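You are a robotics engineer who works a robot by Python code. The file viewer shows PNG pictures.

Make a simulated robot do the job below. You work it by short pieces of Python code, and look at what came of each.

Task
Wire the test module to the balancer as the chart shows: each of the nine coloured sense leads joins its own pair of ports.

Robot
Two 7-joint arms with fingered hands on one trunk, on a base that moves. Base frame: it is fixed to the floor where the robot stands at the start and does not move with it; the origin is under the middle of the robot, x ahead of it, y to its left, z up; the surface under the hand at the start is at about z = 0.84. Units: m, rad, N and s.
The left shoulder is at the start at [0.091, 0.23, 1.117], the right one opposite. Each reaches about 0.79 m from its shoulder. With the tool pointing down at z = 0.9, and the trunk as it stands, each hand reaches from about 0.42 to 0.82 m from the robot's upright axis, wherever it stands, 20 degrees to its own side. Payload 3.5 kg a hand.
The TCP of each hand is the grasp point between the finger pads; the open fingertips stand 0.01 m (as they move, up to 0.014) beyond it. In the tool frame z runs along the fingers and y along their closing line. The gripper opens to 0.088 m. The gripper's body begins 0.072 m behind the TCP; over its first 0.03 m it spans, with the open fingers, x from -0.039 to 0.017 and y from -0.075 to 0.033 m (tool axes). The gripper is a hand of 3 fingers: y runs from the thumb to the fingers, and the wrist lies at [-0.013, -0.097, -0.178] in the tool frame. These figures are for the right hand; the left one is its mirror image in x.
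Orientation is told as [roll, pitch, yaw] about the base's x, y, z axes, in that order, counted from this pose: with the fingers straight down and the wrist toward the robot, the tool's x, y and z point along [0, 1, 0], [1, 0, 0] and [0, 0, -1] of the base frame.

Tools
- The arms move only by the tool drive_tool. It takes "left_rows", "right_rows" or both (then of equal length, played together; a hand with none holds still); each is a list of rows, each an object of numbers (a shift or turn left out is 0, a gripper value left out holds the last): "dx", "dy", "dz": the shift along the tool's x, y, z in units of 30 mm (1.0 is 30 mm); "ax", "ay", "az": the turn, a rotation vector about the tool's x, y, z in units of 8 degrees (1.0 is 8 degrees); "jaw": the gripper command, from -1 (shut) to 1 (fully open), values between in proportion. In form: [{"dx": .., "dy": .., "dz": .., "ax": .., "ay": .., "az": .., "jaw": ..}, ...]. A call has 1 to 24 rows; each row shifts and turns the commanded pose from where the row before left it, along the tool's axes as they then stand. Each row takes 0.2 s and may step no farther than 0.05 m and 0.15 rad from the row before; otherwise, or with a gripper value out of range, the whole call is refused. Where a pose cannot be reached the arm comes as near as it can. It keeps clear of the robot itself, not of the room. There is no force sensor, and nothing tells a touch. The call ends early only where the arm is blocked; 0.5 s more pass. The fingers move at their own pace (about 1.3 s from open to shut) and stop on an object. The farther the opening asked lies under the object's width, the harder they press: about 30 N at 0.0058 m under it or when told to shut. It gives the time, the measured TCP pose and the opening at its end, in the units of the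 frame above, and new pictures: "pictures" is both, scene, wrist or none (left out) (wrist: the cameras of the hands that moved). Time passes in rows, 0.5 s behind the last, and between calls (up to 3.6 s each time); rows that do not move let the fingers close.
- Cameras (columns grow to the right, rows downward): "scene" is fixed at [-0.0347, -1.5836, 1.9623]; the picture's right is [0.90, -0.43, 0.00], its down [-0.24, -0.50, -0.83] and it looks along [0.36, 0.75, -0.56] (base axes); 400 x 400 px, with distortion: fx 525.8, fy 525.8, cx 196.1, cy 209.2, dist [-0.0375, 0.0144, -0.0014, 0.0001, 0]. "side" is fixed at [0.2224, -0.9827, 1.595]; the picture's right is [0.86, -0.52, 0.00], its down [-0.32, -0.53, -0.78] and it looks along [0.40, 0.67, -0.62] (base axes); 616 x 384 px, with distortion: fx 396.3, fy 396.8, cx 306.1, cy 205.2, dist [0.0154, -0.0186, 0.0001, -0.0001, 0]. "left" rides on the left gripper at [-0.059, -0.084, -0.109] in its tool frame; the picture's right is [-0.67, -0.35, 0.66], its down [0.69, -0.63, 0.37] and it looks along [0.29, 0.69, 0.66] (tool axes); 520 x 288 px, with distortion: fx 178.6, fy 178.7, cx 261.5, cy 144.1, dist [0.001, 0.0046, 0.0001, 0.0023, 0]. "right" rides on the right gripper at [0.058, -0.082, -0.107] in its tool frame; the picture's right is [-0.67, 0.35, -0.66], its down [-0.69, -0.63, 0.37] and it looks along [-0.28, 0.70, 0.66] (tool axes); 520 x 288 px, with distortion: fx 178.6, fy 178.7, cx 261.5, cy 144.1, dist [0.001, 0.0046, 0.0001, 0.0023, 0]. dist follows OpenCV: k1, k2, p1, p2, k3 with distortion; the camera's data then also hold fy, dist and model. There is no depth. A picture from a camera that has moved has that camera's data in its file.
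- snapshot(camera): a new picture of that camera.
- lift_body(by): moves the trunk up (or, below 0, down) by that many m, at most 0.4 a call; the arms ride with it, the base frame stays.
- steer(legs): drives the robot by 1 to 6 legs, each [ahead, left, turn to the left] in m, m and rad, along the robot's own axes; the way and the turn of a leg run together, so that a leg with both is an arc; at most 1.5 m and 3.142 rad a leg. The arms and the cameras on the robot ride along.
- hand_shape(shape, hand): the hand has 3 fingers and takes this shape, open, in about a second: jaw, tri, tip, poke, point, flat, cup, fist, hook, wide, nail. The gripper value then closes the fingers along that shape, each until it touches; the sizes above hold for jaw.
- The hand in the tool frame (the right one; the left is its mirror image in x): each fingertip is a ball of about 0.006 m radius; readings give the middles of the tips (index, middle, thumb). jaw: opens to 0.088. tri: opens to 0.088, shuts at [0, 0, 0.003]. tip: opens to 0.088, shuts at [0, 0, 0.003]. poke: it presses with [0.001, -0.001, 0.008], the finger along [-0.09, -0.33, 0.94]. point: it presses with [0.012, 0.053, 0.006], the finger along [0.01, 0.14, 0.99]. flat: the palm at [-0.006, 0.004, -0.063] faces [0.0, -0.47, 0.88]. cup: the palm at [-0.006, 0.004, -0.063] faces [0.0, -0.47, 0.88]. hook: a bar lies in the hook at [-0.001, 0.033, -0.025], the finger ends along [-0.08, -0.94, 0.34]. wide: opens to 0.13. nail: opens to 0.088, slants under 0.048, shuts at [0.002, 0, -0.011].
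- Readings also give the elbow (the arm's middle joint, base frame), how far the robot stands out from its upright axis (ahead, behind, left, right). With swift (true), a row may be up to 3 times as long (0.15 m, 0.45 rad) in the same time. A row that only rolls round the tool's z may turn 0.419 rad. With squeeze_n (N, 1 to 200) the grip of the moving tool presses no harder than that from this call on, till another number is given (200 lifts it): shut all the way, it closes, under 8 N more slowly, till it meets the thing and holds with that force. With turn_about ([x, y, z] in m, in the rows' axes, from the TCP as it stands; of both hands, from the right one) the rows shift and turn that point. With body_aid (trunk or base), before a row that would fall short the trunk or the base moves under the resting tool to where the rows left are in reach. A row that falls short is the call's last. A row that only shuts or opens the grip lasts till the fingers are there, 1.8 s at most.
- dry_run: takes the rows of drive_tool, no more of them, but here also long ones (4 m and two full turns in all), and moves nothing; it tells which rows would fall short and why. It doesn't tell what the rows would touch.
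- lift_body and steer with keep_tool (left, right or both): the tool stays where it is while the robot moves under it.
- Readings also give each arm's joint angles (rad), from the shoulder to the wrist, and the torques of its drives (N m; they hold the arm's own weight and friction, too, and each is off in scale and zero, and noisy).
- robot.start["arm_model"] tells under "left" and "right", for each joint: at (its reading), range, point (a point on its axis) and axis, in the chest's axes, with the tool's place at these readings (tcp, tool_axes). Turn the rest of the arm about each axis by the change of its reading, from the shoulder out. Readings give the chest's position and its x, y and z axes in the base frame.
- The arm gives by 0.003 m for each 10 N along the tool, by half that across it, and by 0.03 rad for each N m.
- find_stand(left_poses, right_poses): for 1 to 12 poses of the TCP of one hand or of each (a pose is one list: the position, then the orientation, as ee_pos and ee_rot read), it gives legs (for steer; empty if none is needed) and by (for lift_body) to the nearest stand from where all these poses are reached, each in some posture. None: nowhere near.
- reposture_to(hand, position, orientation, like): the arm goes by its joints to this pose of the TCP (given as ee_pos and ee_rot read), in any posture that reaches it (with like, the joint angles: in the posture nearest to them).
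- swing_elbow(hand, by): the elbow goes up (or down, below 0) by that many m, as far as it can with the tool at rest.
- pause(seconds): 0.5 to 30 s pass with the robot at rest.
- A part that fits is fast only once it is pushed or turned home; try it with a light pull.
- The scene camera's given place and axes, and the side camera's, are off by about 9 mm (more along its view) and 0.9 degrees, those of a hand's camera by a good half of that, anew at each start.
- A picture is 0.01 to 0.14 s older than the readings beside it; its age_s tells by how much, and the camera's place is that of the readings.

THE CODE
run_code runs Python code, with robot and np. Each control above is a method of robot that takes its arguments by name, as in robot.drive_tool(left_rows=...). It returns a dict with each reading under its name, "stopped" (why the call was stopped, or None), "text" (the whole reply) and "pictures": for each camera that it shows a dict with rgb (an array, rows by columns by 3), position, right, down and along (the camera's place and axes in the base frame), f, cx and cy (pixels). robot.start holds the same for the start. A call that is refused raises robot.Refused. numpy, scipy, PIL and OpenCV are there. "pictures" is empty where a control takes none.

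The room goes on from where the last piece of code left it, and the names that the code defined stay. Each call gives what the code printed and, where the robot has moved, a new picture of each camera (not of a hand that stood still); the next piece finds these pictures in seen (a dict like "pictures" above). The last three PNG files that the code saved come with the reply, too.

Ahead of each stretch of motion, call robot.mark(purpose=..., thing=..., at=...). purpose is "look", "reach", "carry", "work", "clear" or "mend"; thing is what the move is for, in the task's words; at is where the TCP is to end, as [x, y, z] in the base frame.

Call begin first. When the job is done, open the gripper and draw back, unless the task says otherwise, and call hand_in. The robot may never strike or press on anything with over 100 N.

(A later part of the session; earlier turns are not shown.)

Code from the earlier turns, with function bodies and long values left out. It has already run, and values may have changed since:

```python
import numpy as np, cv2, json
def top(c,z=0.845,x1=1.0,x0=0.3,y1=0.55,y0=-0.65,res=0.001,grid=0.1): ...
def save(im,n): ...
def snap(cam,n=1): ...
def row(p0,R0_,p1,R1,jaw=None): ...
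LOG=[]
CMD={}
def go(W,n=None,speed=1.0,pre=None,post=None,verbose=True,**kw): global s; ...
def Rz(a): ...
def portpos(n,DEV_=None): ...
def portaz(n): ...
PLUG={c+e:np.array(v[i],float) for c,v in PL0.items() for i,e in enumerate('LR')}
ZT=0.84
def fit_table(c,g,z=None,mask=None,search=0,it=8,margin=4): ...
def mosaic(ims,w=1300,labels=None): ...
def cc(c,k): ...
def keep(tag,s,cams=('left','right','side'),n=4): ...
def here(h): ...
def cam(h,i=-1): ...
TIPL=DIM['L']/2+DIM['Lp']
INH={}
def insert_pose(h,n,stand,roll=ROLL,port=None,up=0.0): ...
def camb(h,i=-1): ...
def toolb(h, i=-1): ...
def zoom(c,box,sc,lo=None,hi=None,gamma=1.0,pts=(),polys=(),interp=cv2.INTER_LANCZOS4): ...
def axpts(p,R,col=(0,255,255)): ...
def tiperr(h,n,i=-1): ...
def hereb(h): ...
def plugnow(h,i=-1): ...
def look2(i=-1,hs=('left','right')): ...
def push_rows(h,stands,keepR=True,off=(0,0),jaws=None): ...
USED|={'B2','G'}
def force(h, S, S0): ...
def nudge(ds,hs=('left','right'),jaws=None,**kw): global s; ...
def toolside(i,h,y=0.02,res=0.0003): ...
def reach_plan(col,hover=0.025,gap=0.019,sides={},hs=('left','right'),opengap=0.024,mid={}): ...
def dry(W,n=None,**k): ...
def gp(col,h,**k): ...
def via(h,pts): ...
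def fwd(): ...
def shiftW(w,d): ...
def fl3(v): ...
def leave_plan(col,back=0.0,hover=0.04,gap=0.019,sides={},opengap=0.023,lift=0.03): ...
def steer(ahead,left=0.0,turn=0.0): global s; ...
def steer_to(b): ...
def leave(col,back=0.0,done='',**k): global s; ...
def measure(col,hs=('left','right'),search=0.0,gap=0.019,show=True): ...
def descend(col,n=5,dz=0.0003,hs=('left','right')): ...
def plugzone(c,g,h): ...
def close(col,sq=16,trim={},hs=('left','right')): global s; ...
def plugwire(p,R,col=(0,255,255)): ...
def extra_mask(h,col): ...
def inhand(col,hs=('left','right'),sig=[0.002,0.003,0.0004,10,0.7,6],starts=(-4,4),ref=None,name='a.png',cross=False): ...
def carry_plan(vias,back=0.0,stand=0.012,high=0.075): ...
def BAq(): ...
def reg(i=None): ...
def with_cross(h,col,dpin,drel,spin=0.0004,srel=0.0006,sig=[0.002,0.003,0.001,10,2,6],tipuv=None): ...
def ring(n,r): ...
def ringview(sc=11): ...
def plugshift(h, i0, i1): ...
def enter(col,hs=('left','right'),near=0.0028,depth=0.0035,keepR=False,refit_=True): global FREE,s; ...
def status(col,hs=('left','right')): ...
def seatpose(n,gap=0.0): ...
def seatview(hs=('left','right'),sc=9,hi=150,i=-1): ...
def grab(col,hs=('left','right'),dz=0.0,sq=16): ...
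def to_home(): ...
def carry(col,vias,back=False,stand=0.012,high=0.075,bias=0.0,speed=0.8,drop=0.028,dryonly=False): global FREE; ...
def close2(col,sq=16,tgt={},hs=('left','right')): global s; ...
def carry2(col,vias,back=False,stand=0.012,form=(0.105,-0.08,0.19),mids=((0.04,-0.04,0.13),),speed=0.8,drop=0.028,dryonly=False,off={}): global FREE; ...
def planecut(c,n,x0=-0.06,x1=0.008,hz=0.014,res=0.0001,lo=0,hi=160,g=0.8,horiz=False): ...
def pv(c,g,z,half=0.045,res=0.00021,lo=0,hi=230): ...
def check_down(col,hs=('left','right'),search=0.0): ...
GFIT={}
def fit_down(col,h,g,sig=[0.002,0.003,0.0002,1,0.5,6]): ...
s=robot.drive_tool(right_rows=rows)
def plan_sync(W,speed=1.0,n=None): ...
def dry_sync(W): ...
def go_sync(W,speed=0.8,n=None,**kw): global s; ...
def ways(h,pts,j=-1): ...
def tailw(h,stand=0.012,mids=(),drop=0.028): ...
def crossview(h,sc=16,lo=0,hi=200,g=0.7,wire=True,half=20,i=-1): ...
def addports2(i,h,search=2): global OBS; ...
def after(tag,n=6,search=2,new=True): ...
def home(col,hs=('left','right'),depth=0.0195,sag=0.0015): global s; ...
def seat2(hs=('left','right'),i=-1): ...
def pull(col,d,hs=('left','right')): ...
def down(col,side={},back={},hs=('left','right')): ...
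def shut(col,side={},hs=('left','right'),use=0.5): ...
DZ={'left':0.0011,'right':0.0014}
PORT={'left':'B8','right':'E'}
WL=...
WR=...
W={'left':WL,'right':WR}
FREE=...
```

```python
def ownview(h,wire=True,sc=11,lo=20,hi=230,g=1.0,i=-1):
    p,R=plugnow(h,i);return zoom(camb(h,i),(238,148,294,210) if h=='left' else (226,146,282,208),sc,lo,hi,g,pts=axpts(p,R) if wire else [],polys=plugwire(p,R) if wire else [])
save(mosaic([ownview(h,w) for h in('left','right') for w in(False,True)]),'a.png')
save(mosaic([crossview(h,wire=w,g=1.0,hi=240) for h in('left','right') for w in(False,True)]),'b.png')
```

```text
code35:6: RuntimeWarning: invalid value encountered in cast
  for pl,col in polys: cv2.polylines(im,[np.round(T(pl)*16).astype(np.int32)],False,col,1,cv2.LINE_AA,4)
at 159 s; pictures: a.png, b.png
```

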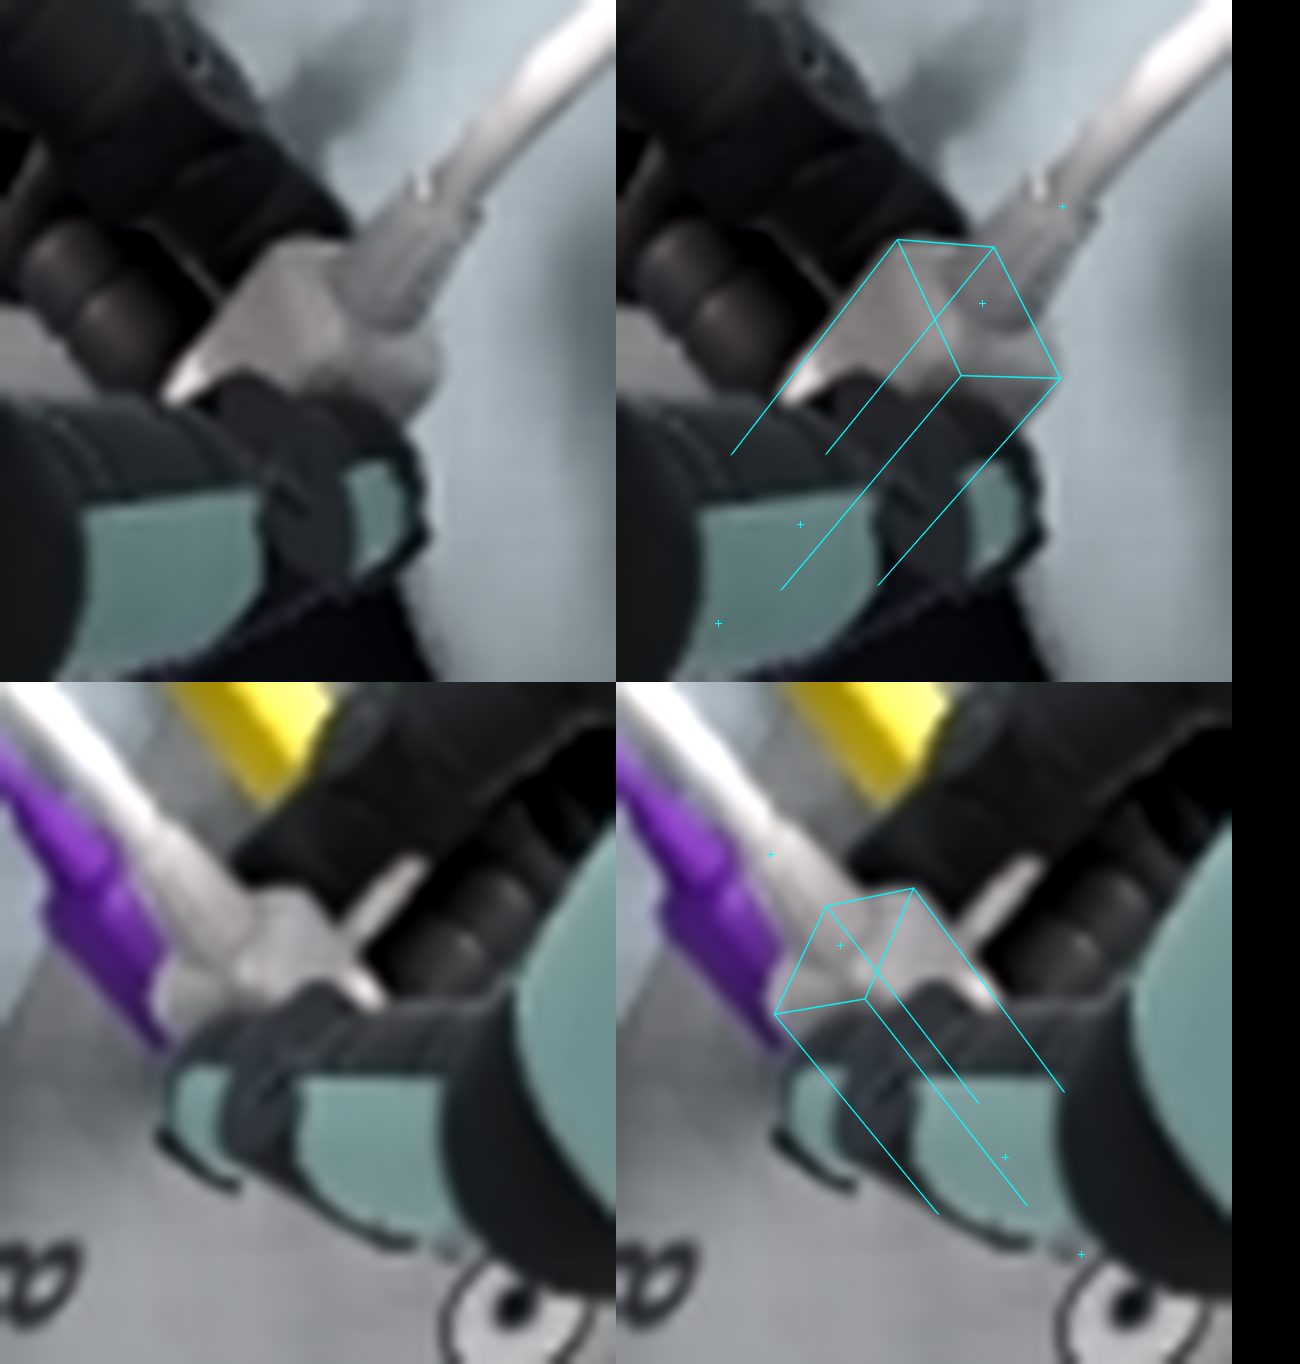

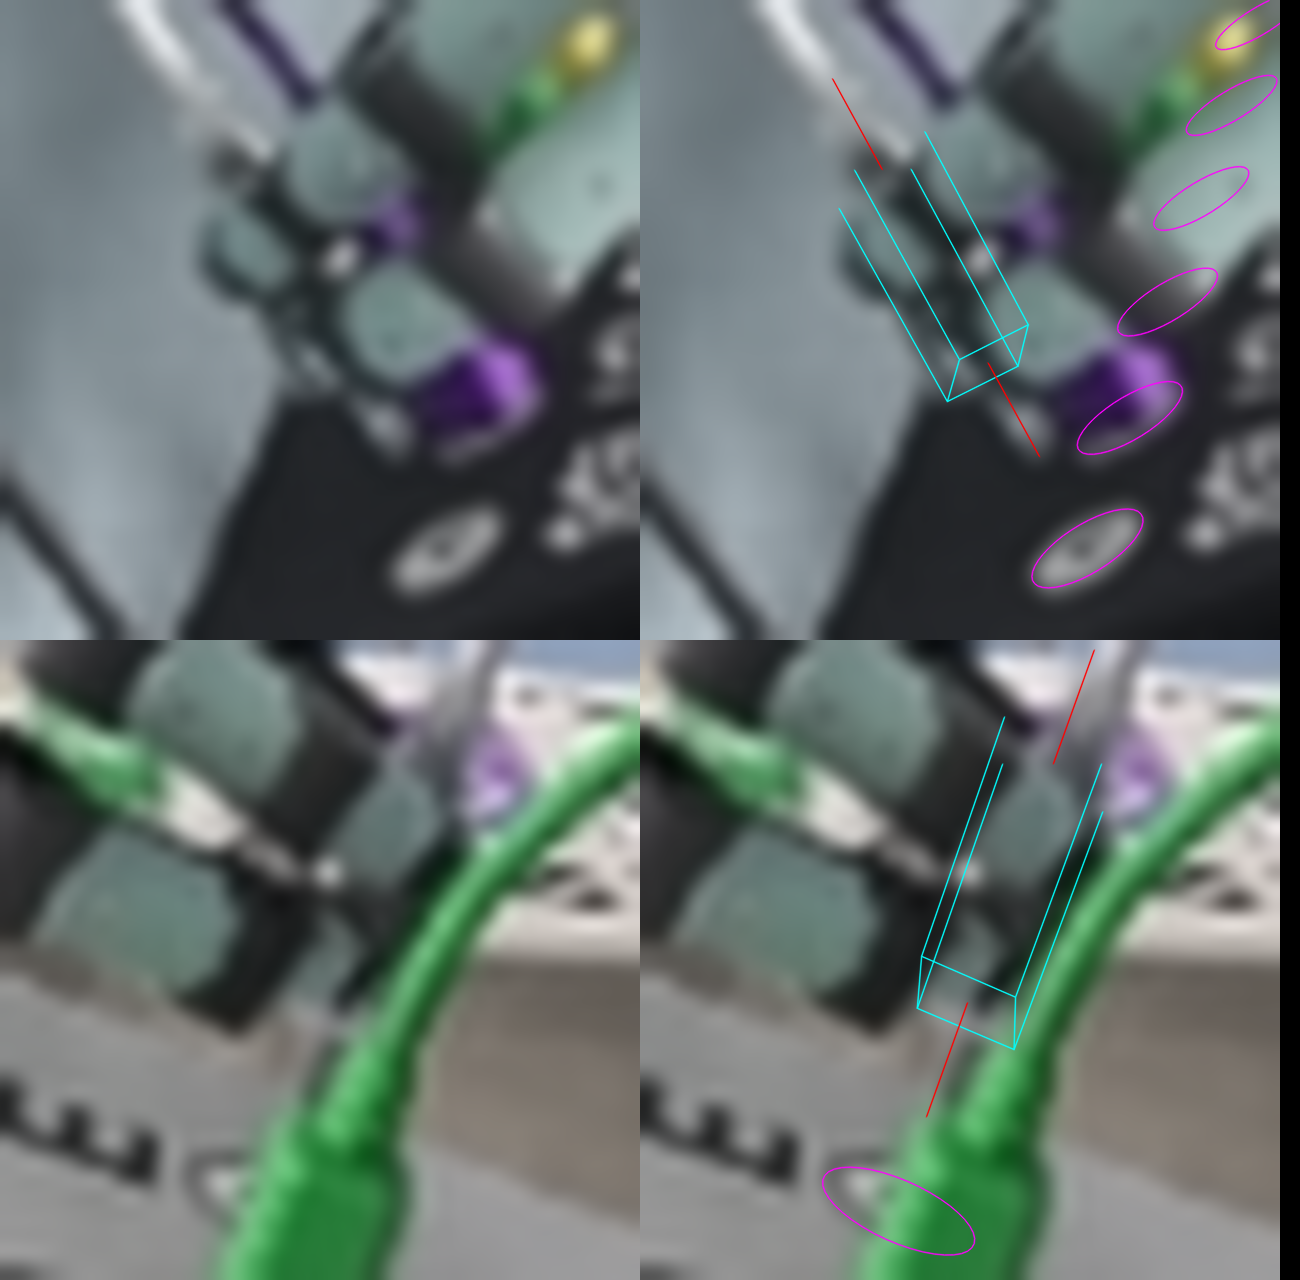

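```python
with_cross('left','white',-0.4,-0.4,sig=[0.002,0.003,0.0015,10,4,6])
with_cross('right','white',-1.2,-1.5,spin=0.0006,sig=[0.002,0.003,0.002,10,4,6],tipuv=np.array([266.2,196.5]))
W={}
for h in('left','right'):
    p,R,j=here(h);W[h]=[(p,R,j),(*insert_pose(h,PORT[h],-0.022),j)]
dry(W,n=8);print(s['left_joint angles'],s['left_ee_pos'],CMD['left'][0])
```

```text
left x [ 0.27 -0.27 -0.3  -1.62 -0.06 -0.11  0.  ] tipsd [0.45 0.8  0.42] rms 3.5 in tool [ 4.2 -1.   5.9] [0.964 0.062 0.258] tip [30.6  0.7 12.9]
left B8 tip along/left/up mm [-14.82  -2.45   1.19] axis yaw/pitch deg [-2.   0.1]
right x [ 0.69  0.81 -1.19  0.85  0.24 -0.91  0.19] tipsd [0.43 0.73 0.45] rms 4.3 in tool [-4.1 -1.1  7.2] [-0.966  0.004  0.26 ] tip [-30.5  -0.9  14.4]
right E tip along/left/up mm [-10.25  -0.72  -0.83] axis yaw/pitch deg [-3.1 -0.2]
every row is in reach
[1.321, 0.51, -0.67, 1.21, 1.792, -1.405, -0.504] [0.8308, -0.1067, 0.8935] [ 0.8356 -0.1056  0.8925]
at 159 s; pictures: scene, side
```

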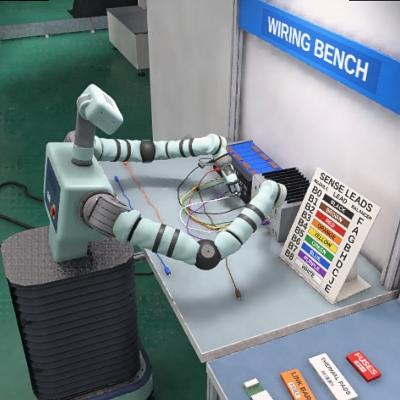

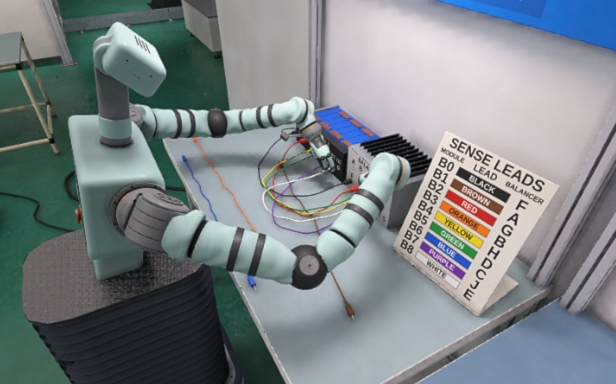

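```python
def approach(col,near={'left':0.0028,'right':0.0028},hs=('left','right')):
    global s,FREE
    robot.mark(purpose='work',thing='%s sense lead plugs into %s'%(col,' and '.join(PORT[h] for h in hs)),at=fl3(insert_pose(hs[0],PORT[hs[0]],-0.014)[0]))
    e={h:tiperr(h,PORT[h]) for h in hs}
    s=robot.drive_tool(**{h+'_rows':push_rows(h,list(np.linspace(-e[h][0],near[h],4)[1:]),keepR=False) for h in hs});FREE=s
    after('near_'+col,n=8);save(look2(),'a.png')
def insert(col,hs=('left','right'),depth=0.0035):
    global s
    e={h:tiperr(h,PORT[h]) for h in hs}
    s=robot.drive_tool(**{h+'_rows':push_rows(h,[max(min(-e[h][0]-0.0007,0.002),0.0008),0.0003,-0.0015,-depth]) for h in hs})
    USED.update(PORT[h] for h in hs);after('in_'+col)
    for h in hs: print(h,'force',force(h,s,FREE).round(1),s[h+'_fingertips'])
    save(look2(hs=hs),'a.png')
approach('white',near={'left':0.0045,'right':0.0028})
```

```text
left B8 tip along/left/up mm [-14.82  -2.45   1.19] axis yaw/pitch deg [-2.   0.1]
right E tip along/left/up mm [-10.25  -0.72  -0.83] axis yaw/pitch deg [-3.1 -0.2]
69 near_white left fused [ 0.8416 -0.105   0.8928] err mm [-0.4  0.8 -0. ] mrad [-1.  0. -2.]
69 near_white right fused [ 0.824  -0.3463  0.9398] err mm [-0.5  0.1 -0.6] mrad [-3. -3.  7.]
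ports left C(0.3,-0.8)
ports right A(-0.3,-0.1) E(-0.8,-1.0)
left B8 tip along/left/up mm [-4.29  1.16 -0.02] axis yaw/pitch deg [-0.1 -0. ]
right E tip along/left/up mm [-2.74 -0.28  0.08] axis yaw/pitch deg [0.4 0.2]
at 159 s; pictures: scene, right, left, side, a.png
```

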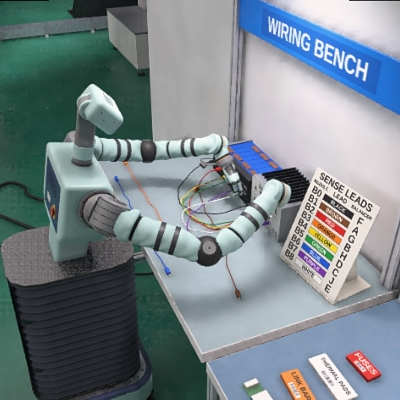

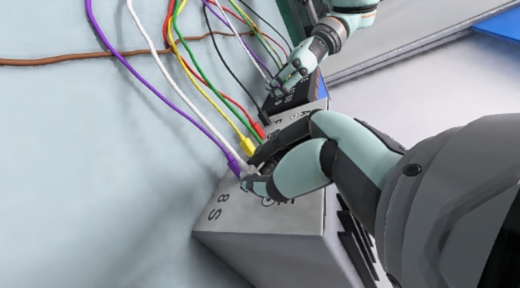

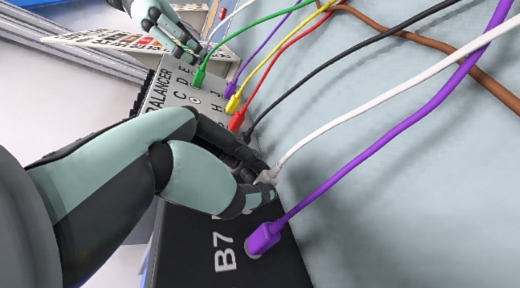

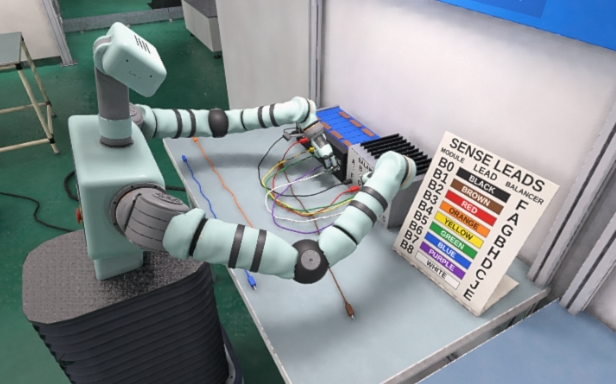

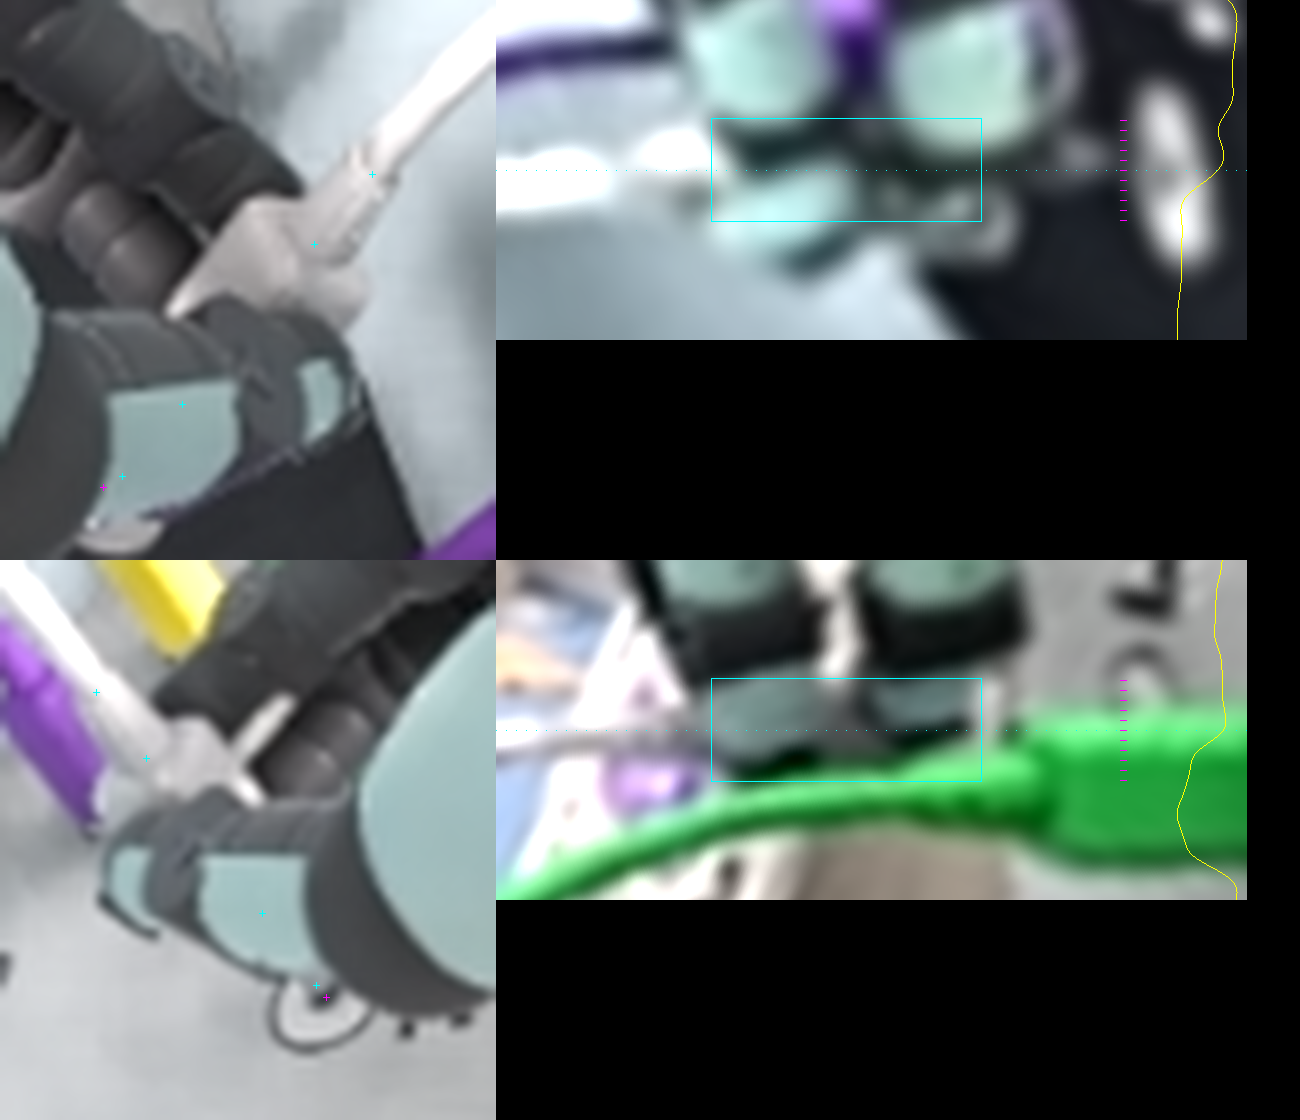

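```python
pt,Rt=toolb('left');INH['left']=(INH['left'][0]+Rt.T@[0,0,0.0004],INH['left'][1])
insert('white')
```

```text
left B8 tip along/left/up mm [-4.29  1.16  0.38] axis yaw/pitch deg [-0.1 -0. ]
right E tip along/left/up mm [-2.74 -0.28  0.08] axis yaw/pitch deg [0.4 0.2]
70 in_white left fused [ 0.8494 -0.1071  0.8926] err mm [-0.6 -0.9  0.2] mrad [ 1. -2. -1.]
70 in_white right fused [ 0.8287 -0.3464  0.94  ] err mm [-2.   0.9 -0.3] mrad [-1. -0. -0.]
ports left C(-0.1,-0.4)
ports right A(-0.8,0.2)
left B8 tip along/left/up mm [ 3.24 -0.76  0.1 ] axis yaw/pitch deg [-0.1  0.1]
right E tip along/left/up mm [1.6  0.88 0.41] axis yaw/pitch deg [0.4 0.2]
left force [ 1.9  0.4 -0.4] [[-0.004, 0.0089, 0.004], [0.0083, 0.01, 0.0035], [0.0006, -0.0108, 0.0024]]
right force [ 1.8 -0.1 -0.1] [[0.0057, 0.0085, 0.0037], [-0.01, 0.0103, 0.0038], [0.0022, -0.0102, 0.0038]]
at 160 s; pictures: scene, right, left, side, a.png
```

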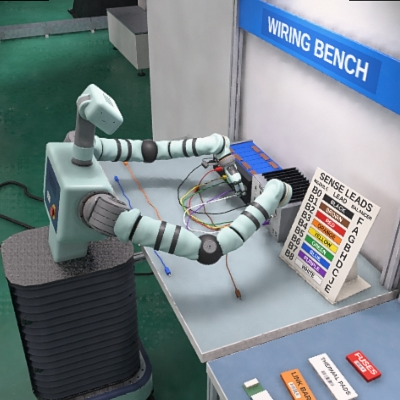

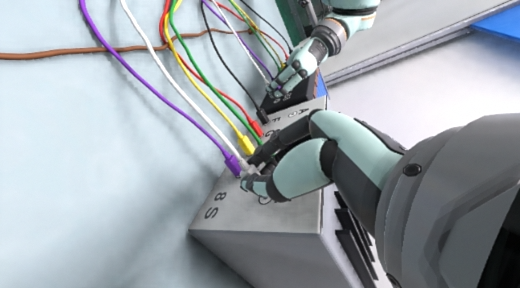

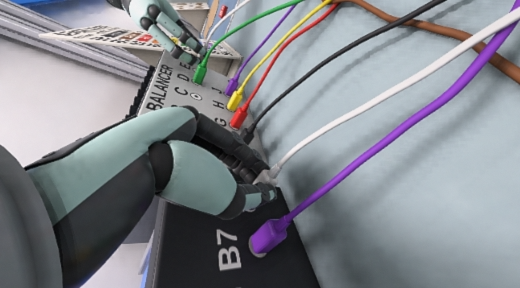

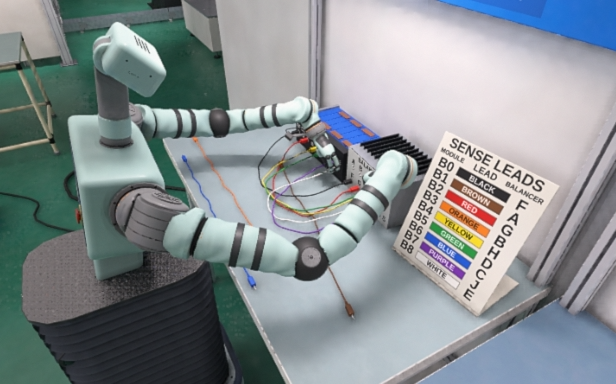

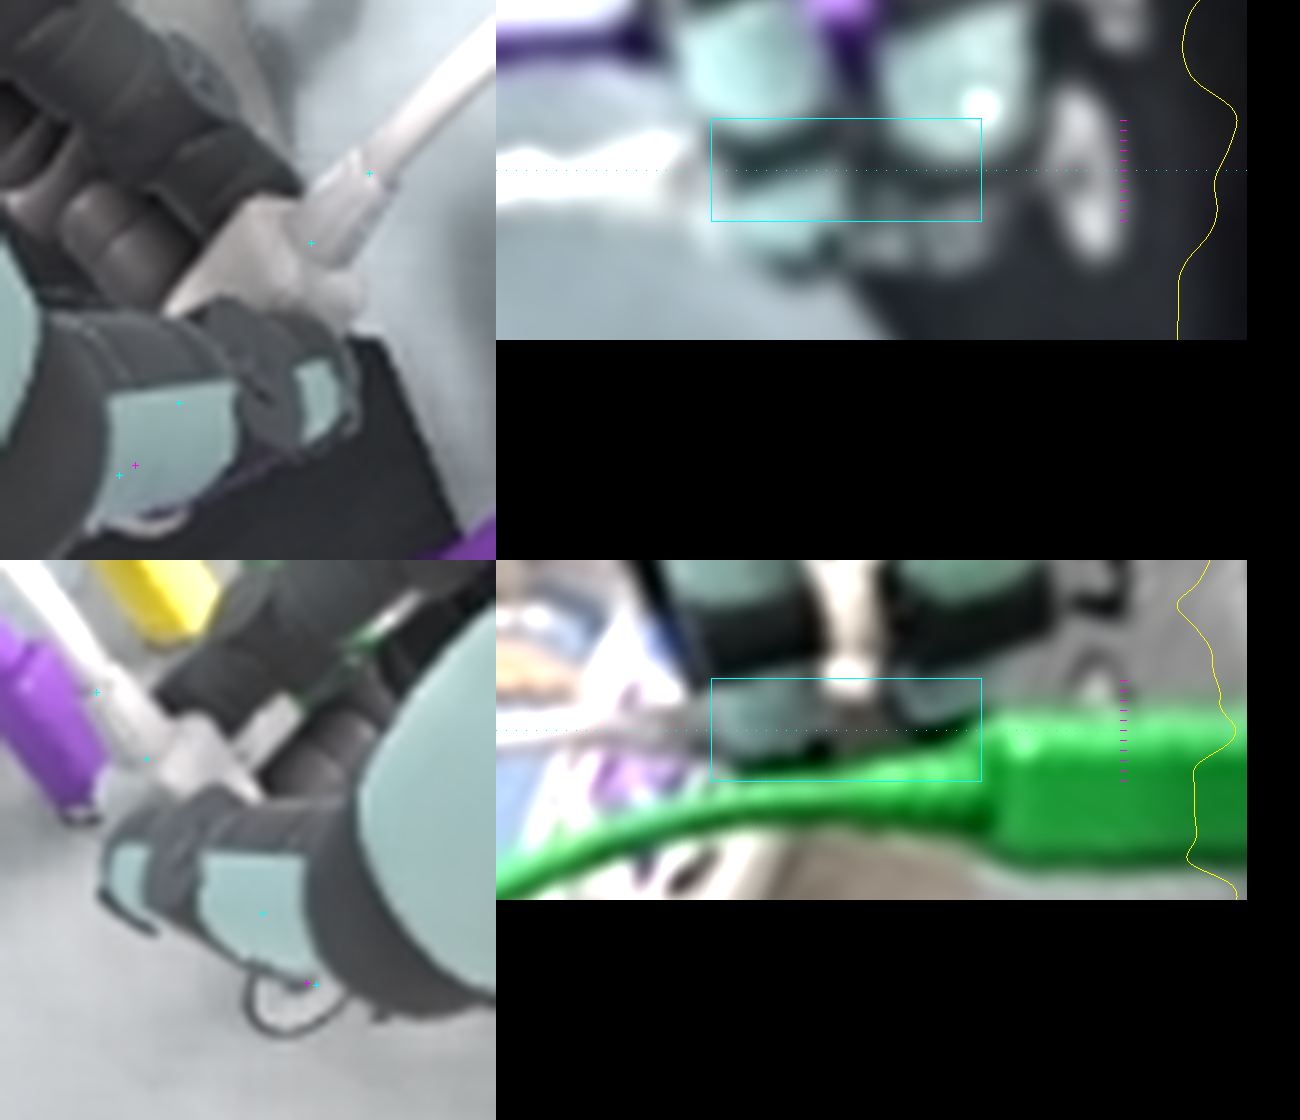

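```python
s=robot.drive_tool(**{h+'_rows':push_rows(h,[-0.004,-0.006]) for h in('left','right')});after('in2_white')
F={h:force(h,s,FREE) for h in('left','right')};print(F,s['right_fingertips'])
def home(col,hs=('left','right'),depth=0.0195,sag=0.0015):
    global s
    rows={};d0=min(tiperr(h,PORT[h])[0] for h in hs)
    for h in hs:
        p,R=toolb(h);pc,Rc=INH[h];tip=pc+Rc[:,0]*TIPL;n=PORT[h];out=[]
        for d,dz in zip([0.0048,0.0075,0.0105,0.014,0.017,depth],[0,0.2,0.4,0.7,1,1]):
            if d<d0+0.001: continue
            q=portpos(n)+Rz(portaz(n))@[d,0,-0.0003-sag*dz]-R@tip;out.append(row(p,R,q,R,-1));p=q
        CMD[h]=(p,R,-1);rows[h+'_rows']=out
    s=robot.drive_tool(**rows,squeeze_n=200);after('home_'+col);r=status(col,hs);save(seat2(hs),'a.png');return r
if max(f[0] for f in F.values())<4.5: r=home('white')
else: save(look2(),'a.png')
```

```text
71 in2_white left fused [ 0.8519 -0.1067  0.8927] err mm [-0.6 -0.4  0.4] mrad [-0.  1.  0.]
71 in2_white right fused [ 0.8328 -0.3467  0.9396] err mm [-0.4  0.8 -0.7] mrad [1. 1. 3.]
ports left C(0.5,-0.4)
ports right A(-0.6,-0.4)
left B8 tip along/left/up mm [ 5.86 -0.24  0.64] axis yaw/pitch deg [-0.1  0. ]
right E tip along/left/up mm [ 6.09  0.76 -0.27] axis yaw/pitch deg [0.5 0.2]
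{'left': array([ 2.9231,  0.4026, -0.4063]), 'right': array([ 3.3408, -0.7992, -0.1039])} [[0.0057, 0.0085, 0.0037], [-0.01, 0.0103, 0.0038], [0.0022, -0.0102, 0.0038]]
left B8 tip along/left/up mm [ 5.86 -0.24  0.64] axis yaw/pitch deg [-0.1  0. ]
right E tip along/left/up mm [ 6.09  0.76 -0.27] axis yaw/pitch deg [0.5 0.2]
72 home_white left fused [ 0.8612 -0.1077  0.8928] err mm [-4.8 -0.6  2.3] mrad [ 1. -1.  4.]
72 home_white right fused [ 0.8418 -0.3474  0.9393] err mm [-4.8  1.5  0.8] mrad [-3.  1.  2.]
ports left B(0.3,-0.1) C(0.3,-0.2)
ports right A(-0.9,-0.2) B(-0.9,-0.4)
left B8 tip along/left/up mm [14.99 -0.62  0.71] axis yaw/pitch deg [0.2 0.1]
right E tip along/left/up mm [15.26  1.14 -0.07] axis yaw/pitch deg [0.6 0.2]
left force [ 9.7 -0.6 -2.5] [[-0.0065, 0.0084, 0.0042], [0.0084, 0.0095, 0.0026], [-0.0013, -0.0102, 0.0016]]
B8 gap mm 1.26 [-0.4  0.3  6.7  0.   0.9] roll -3 rms 3.7
right force [19.3 -2.7  0.2] [[0.0059, 0.0103, 0.0039], [-0.0101, 0.0091, 0.0032], [0.0032, -0.0092, 0.002]]
E gap mm 0.76 [  0.3   0.2 -24.3   2.   -1.6] roll -16 rms 4.5
at 163 s; pictures: scene, right, left, side, a.png
```

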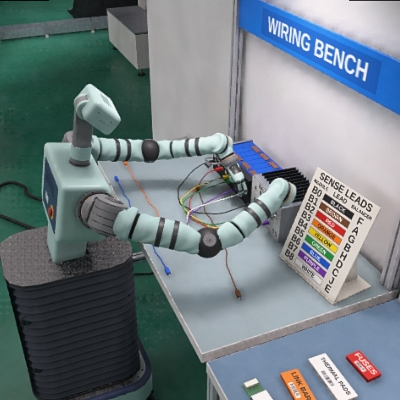

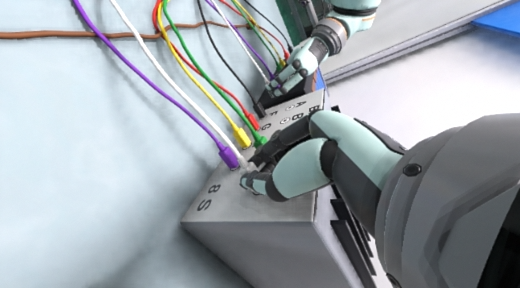

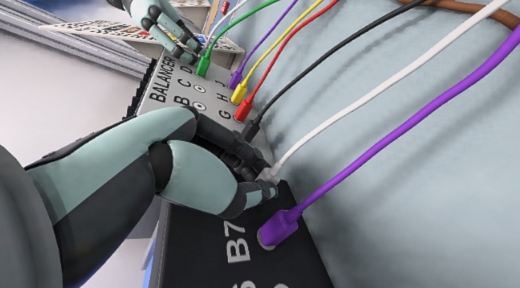

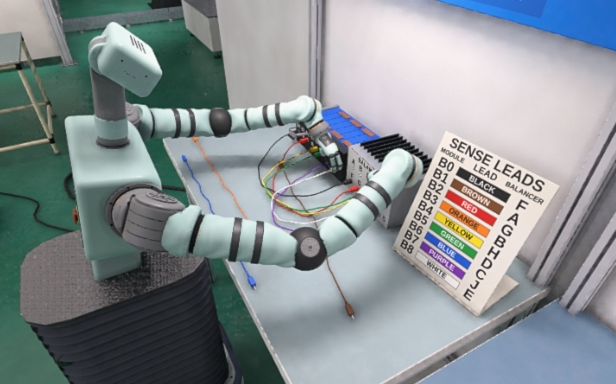

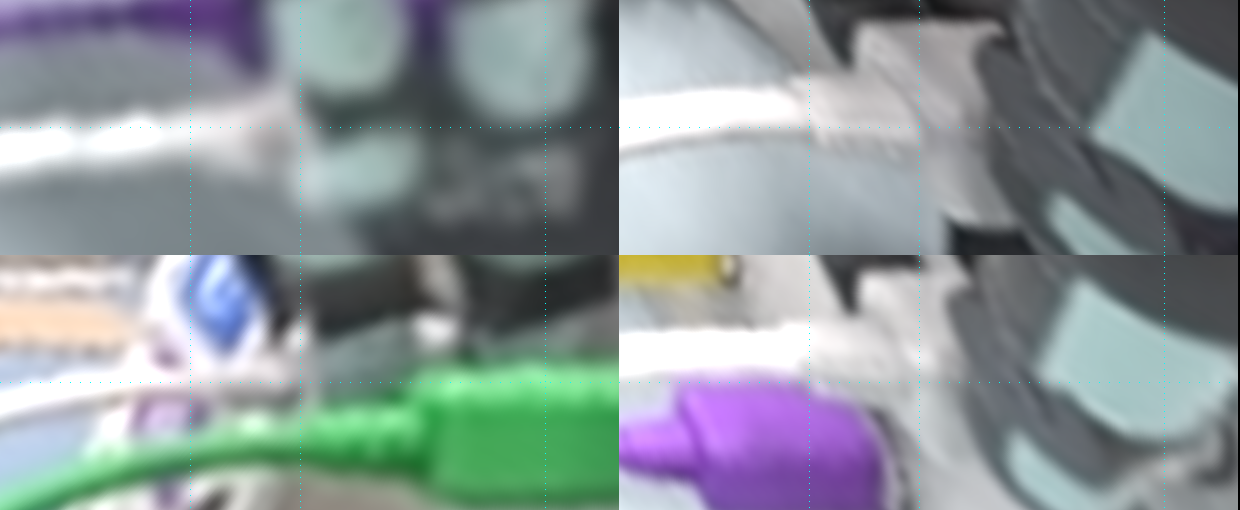

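```python
nudge({'left':[0.0017,0.0013],'right':[0.0014,0.0011]});after('home2_white');r=status('white');save(np.vstack([seat2(i=-2),seat2()]),'a.png')
```

```text
73 home2_white left fused [ 0.8621 -0.1079  0.8934] err mm [-6.9 -0.7  2.8] mrad [ 2. -3.  3.]
73 home2_white right fused [ 0.8429 -0.3481  0.9401] err mm [-6.2  1.1  1.6] mrad [-2. -1.  4.]
ports left B(0.1,-0.6) C(0.1,-0.6)
ports right A(-0.5,-0.1) B(-0.5,-0.3)
left B8 tip along/left/up mm [16.19 -0.64  1.06] axis yaw/pitch deg [0.2 0.2]
right E tip along/left/up mm [16.09  0.6   0.31] axis yaw/pitch deg [0.7 0.3]
left force [11.9  0.9 -1.6] [[-0.0065, 0.0084, 0.0042], [0.0084, 0.0095, 0.0026], [-0.0013, -0.0102, 0.0016]]
B8 gap mm -0.10 [-0.4  0.4  1.8  0.8  1.3] roll -1 rms 3.5
right force [24.1 -3.7  0.2] [[0.0059, 0.0103, 0.0039], [-0.0092, 0.0087, 0.0036], [0.0042, -0.0086, 0.0017]]
E gap mm -0.19 [ 0.2  0.4 -3.4  2.7 -1.2] roll -20 rms 4.6
at 163 s; pictures: scene, side, a.png
```

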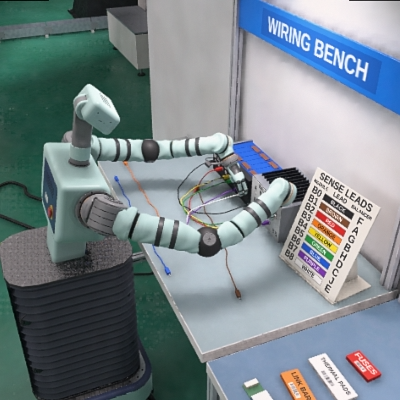

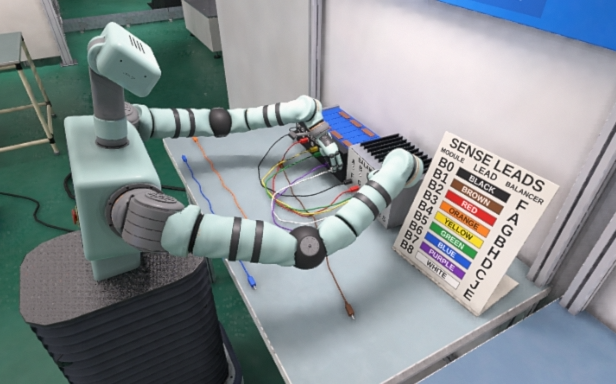

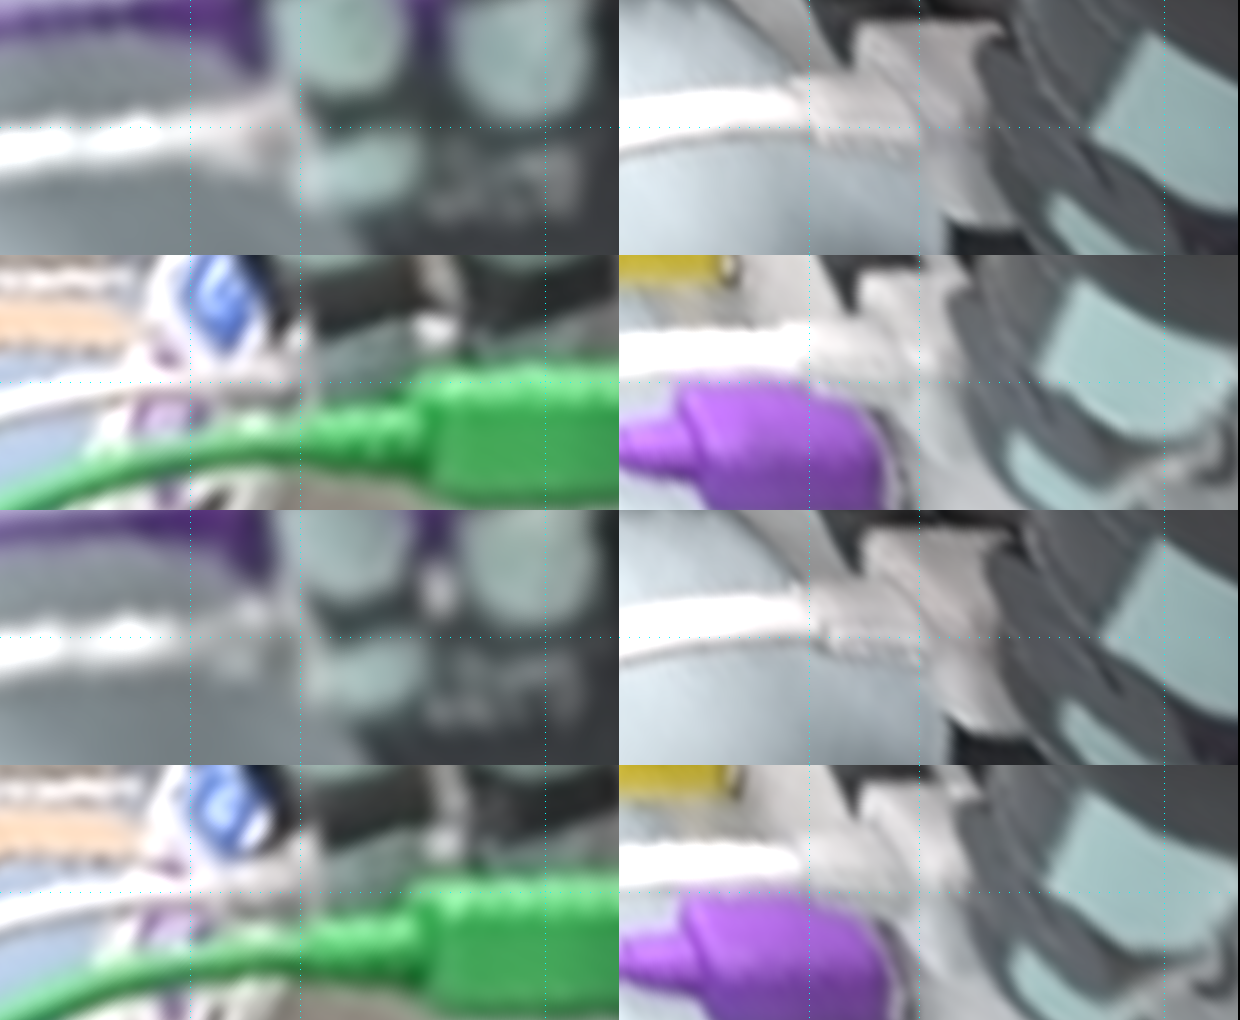

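```python
r=pull('white',{'left':0.012,'right':0.0125})
save(np.vstack([seat2(),mosaic([planecut(camb(k,i),n,res=0.00011,hi=200) for i,n in((64,'D'),(53,'J')) for k in('left','right')],w=1240)]),'a.png')
```

```text
74 pull_white left fused [ 0.8592 -0.1065  0.8908] err mm [2.2 0.1 0.2] mrad [-1. -3.  7.]
74 pull_white right fused [ 0.8408 -0.3481  0.939 ] err mm [ 4.1 -0.1  0.5] mrad [-0. -1.  1.]
ports left B(0.8,-0.5) C(0.7,-0.6)
ports right A(-0.2,0.0) B(-0.2,-0.3)
left B8 tip along/left/up mm [13.54  0.76 -0.96] axis yaw/pitch deg [0.4 0.2]
right E tip along/left/up mm [13.84  0.26 -1.03] axis yaw/pitch deg [0.5 0.3]
left force [-5.6 -0.4 -6.7] [[-0.0052, 0.0073, 0.0035], [0.0084, 0.0095, 0.0026], [0.0009, -0.0102, 0.0013]]
B8 gap mm 0.68 [  0.4  -0.4 -11.   -1.8  -2.1] roll -12 rms 4.0
right force [ 1.8  0.3 -5. ] [[0.0049, 0.0088, 0.0043], [-0.0104, 0.0103, 0.003], [0.0018, -0.0083, 0.0018]]
E gap mm 0.48 [ 0.1  0.2  6.6  0.6 -0.3] roll -13 rms 4.7
left lag mm 3.0
right lag mm 4.3
at 164 s; pictures: scene, side, a.png
```

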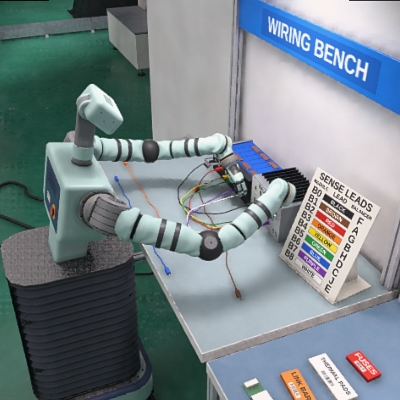

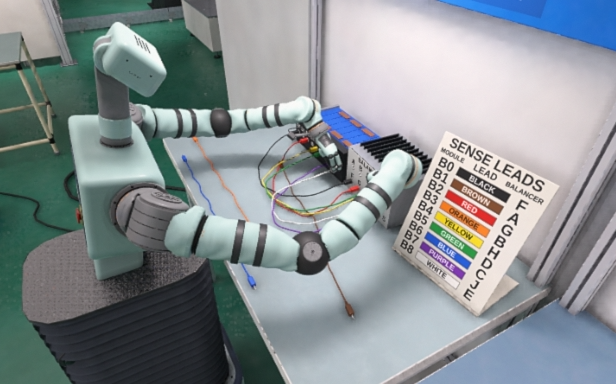

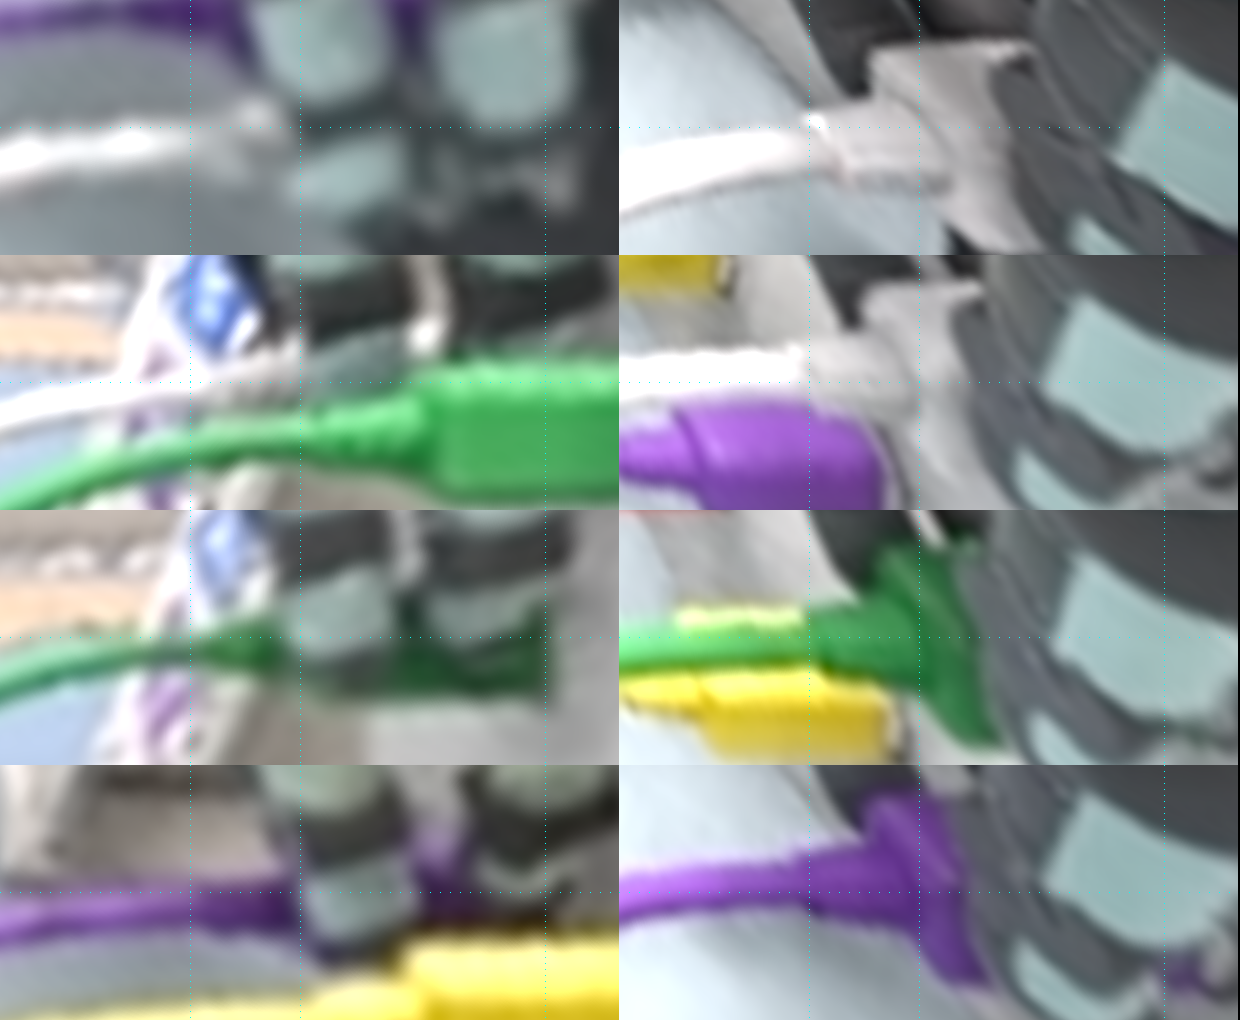

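```python
r=pull('white',{'right':0.0035},hs=('right',))
```

```text
75 pull_white left fused [ 0.8595 -0.1063  0.8909] err mm [2.5 0.3 0.3] mrad [-1. -3.  7.]
75 pull_white right fused [ 0.8387 -0.3481  0.9382] err mm [ 5.5 -0.6 -0.3] mrad [-1. -4. -2.]
ports left B(0.8,-0.3) C(0.7,-0.4)
ports right A(-0.3,-0.2) B(-0.3,-0.4)
left B8 tip along/left/up mm [13.57  0.81 -0.89] axis yaw/pitch deg [0.4 0.2]
right E tip along/left/up mm [11.96 -0.21 -1.73] axis yaw/pitch deg [0.3 0.4]
right force [-11.    1.4  -4.5] [[0.0048, 0.0098, 0.0035], [-0.0104, 0.0103, 0.003], [0.0014, -0.0092, 0.0024]]
E gap mm 1.43 [ 0.   0.   7.7 -1.1  0.4] roll -5 rms 4.7
right lag mm 5.9
at 165 s; pictures: scene, side, a.png
```

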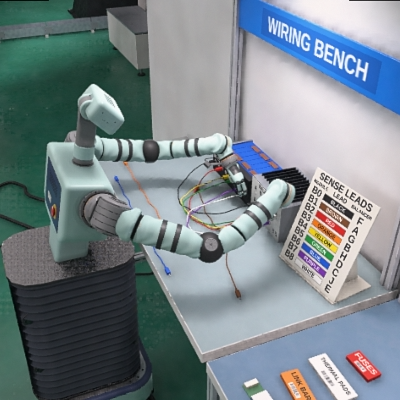

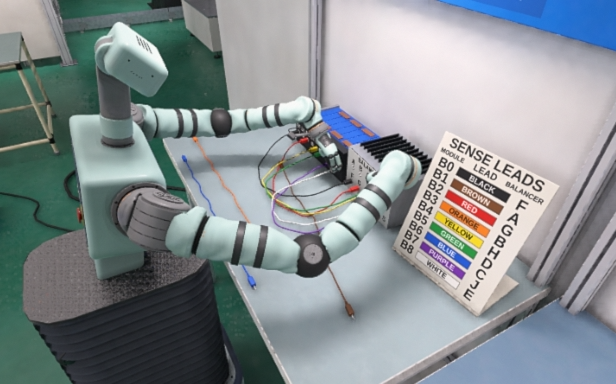

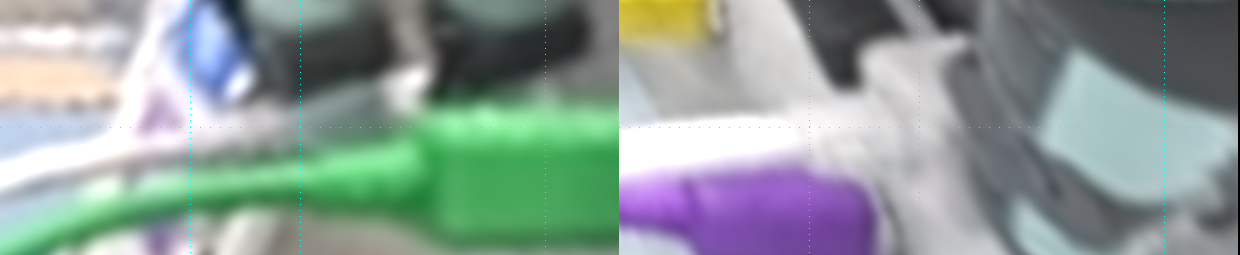

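```python
g,F,e=fit_table(cam('left',60),PLUG['brownL'],margin=5,search=0.003);print('brownL',g,e,PLUG['brownL'])
g0=PLUG['brownL'];ims=[]
cs=cc(snap('side',8),'side')
for z in(0.004,0.014,0.024):
    for c in(cam('left',60),cam('left',62),cs): ims.append(pv(c,g0,ZT+z,half=0.052,res=0.000245))
save(mosaic(ims,w=1300),'a.png')
for c in(cam('left',60),cam('left',62),cs): print(np.round(np.array(c['position'])-[g0[0],g0[1],ZT],3))
W=leave_plan('brown',0.0,hover=0.05)
for h in W:
    p,R,j=W[h][-1];W[h].append((p-[0,0,0.05],R,j))
dry(W)
```

```text
brownL [ 0.7557  0.0625 76.936 ] 7.983593845344342 [ 0.7554  0.0618 75.1376]
[0.005 0.032 0.128]
[0.021 0.03  0.132]
[-0.536 -1.046  0.76 ]
every row is in reach
at 165 s; pictures: scene, side, a.png
```

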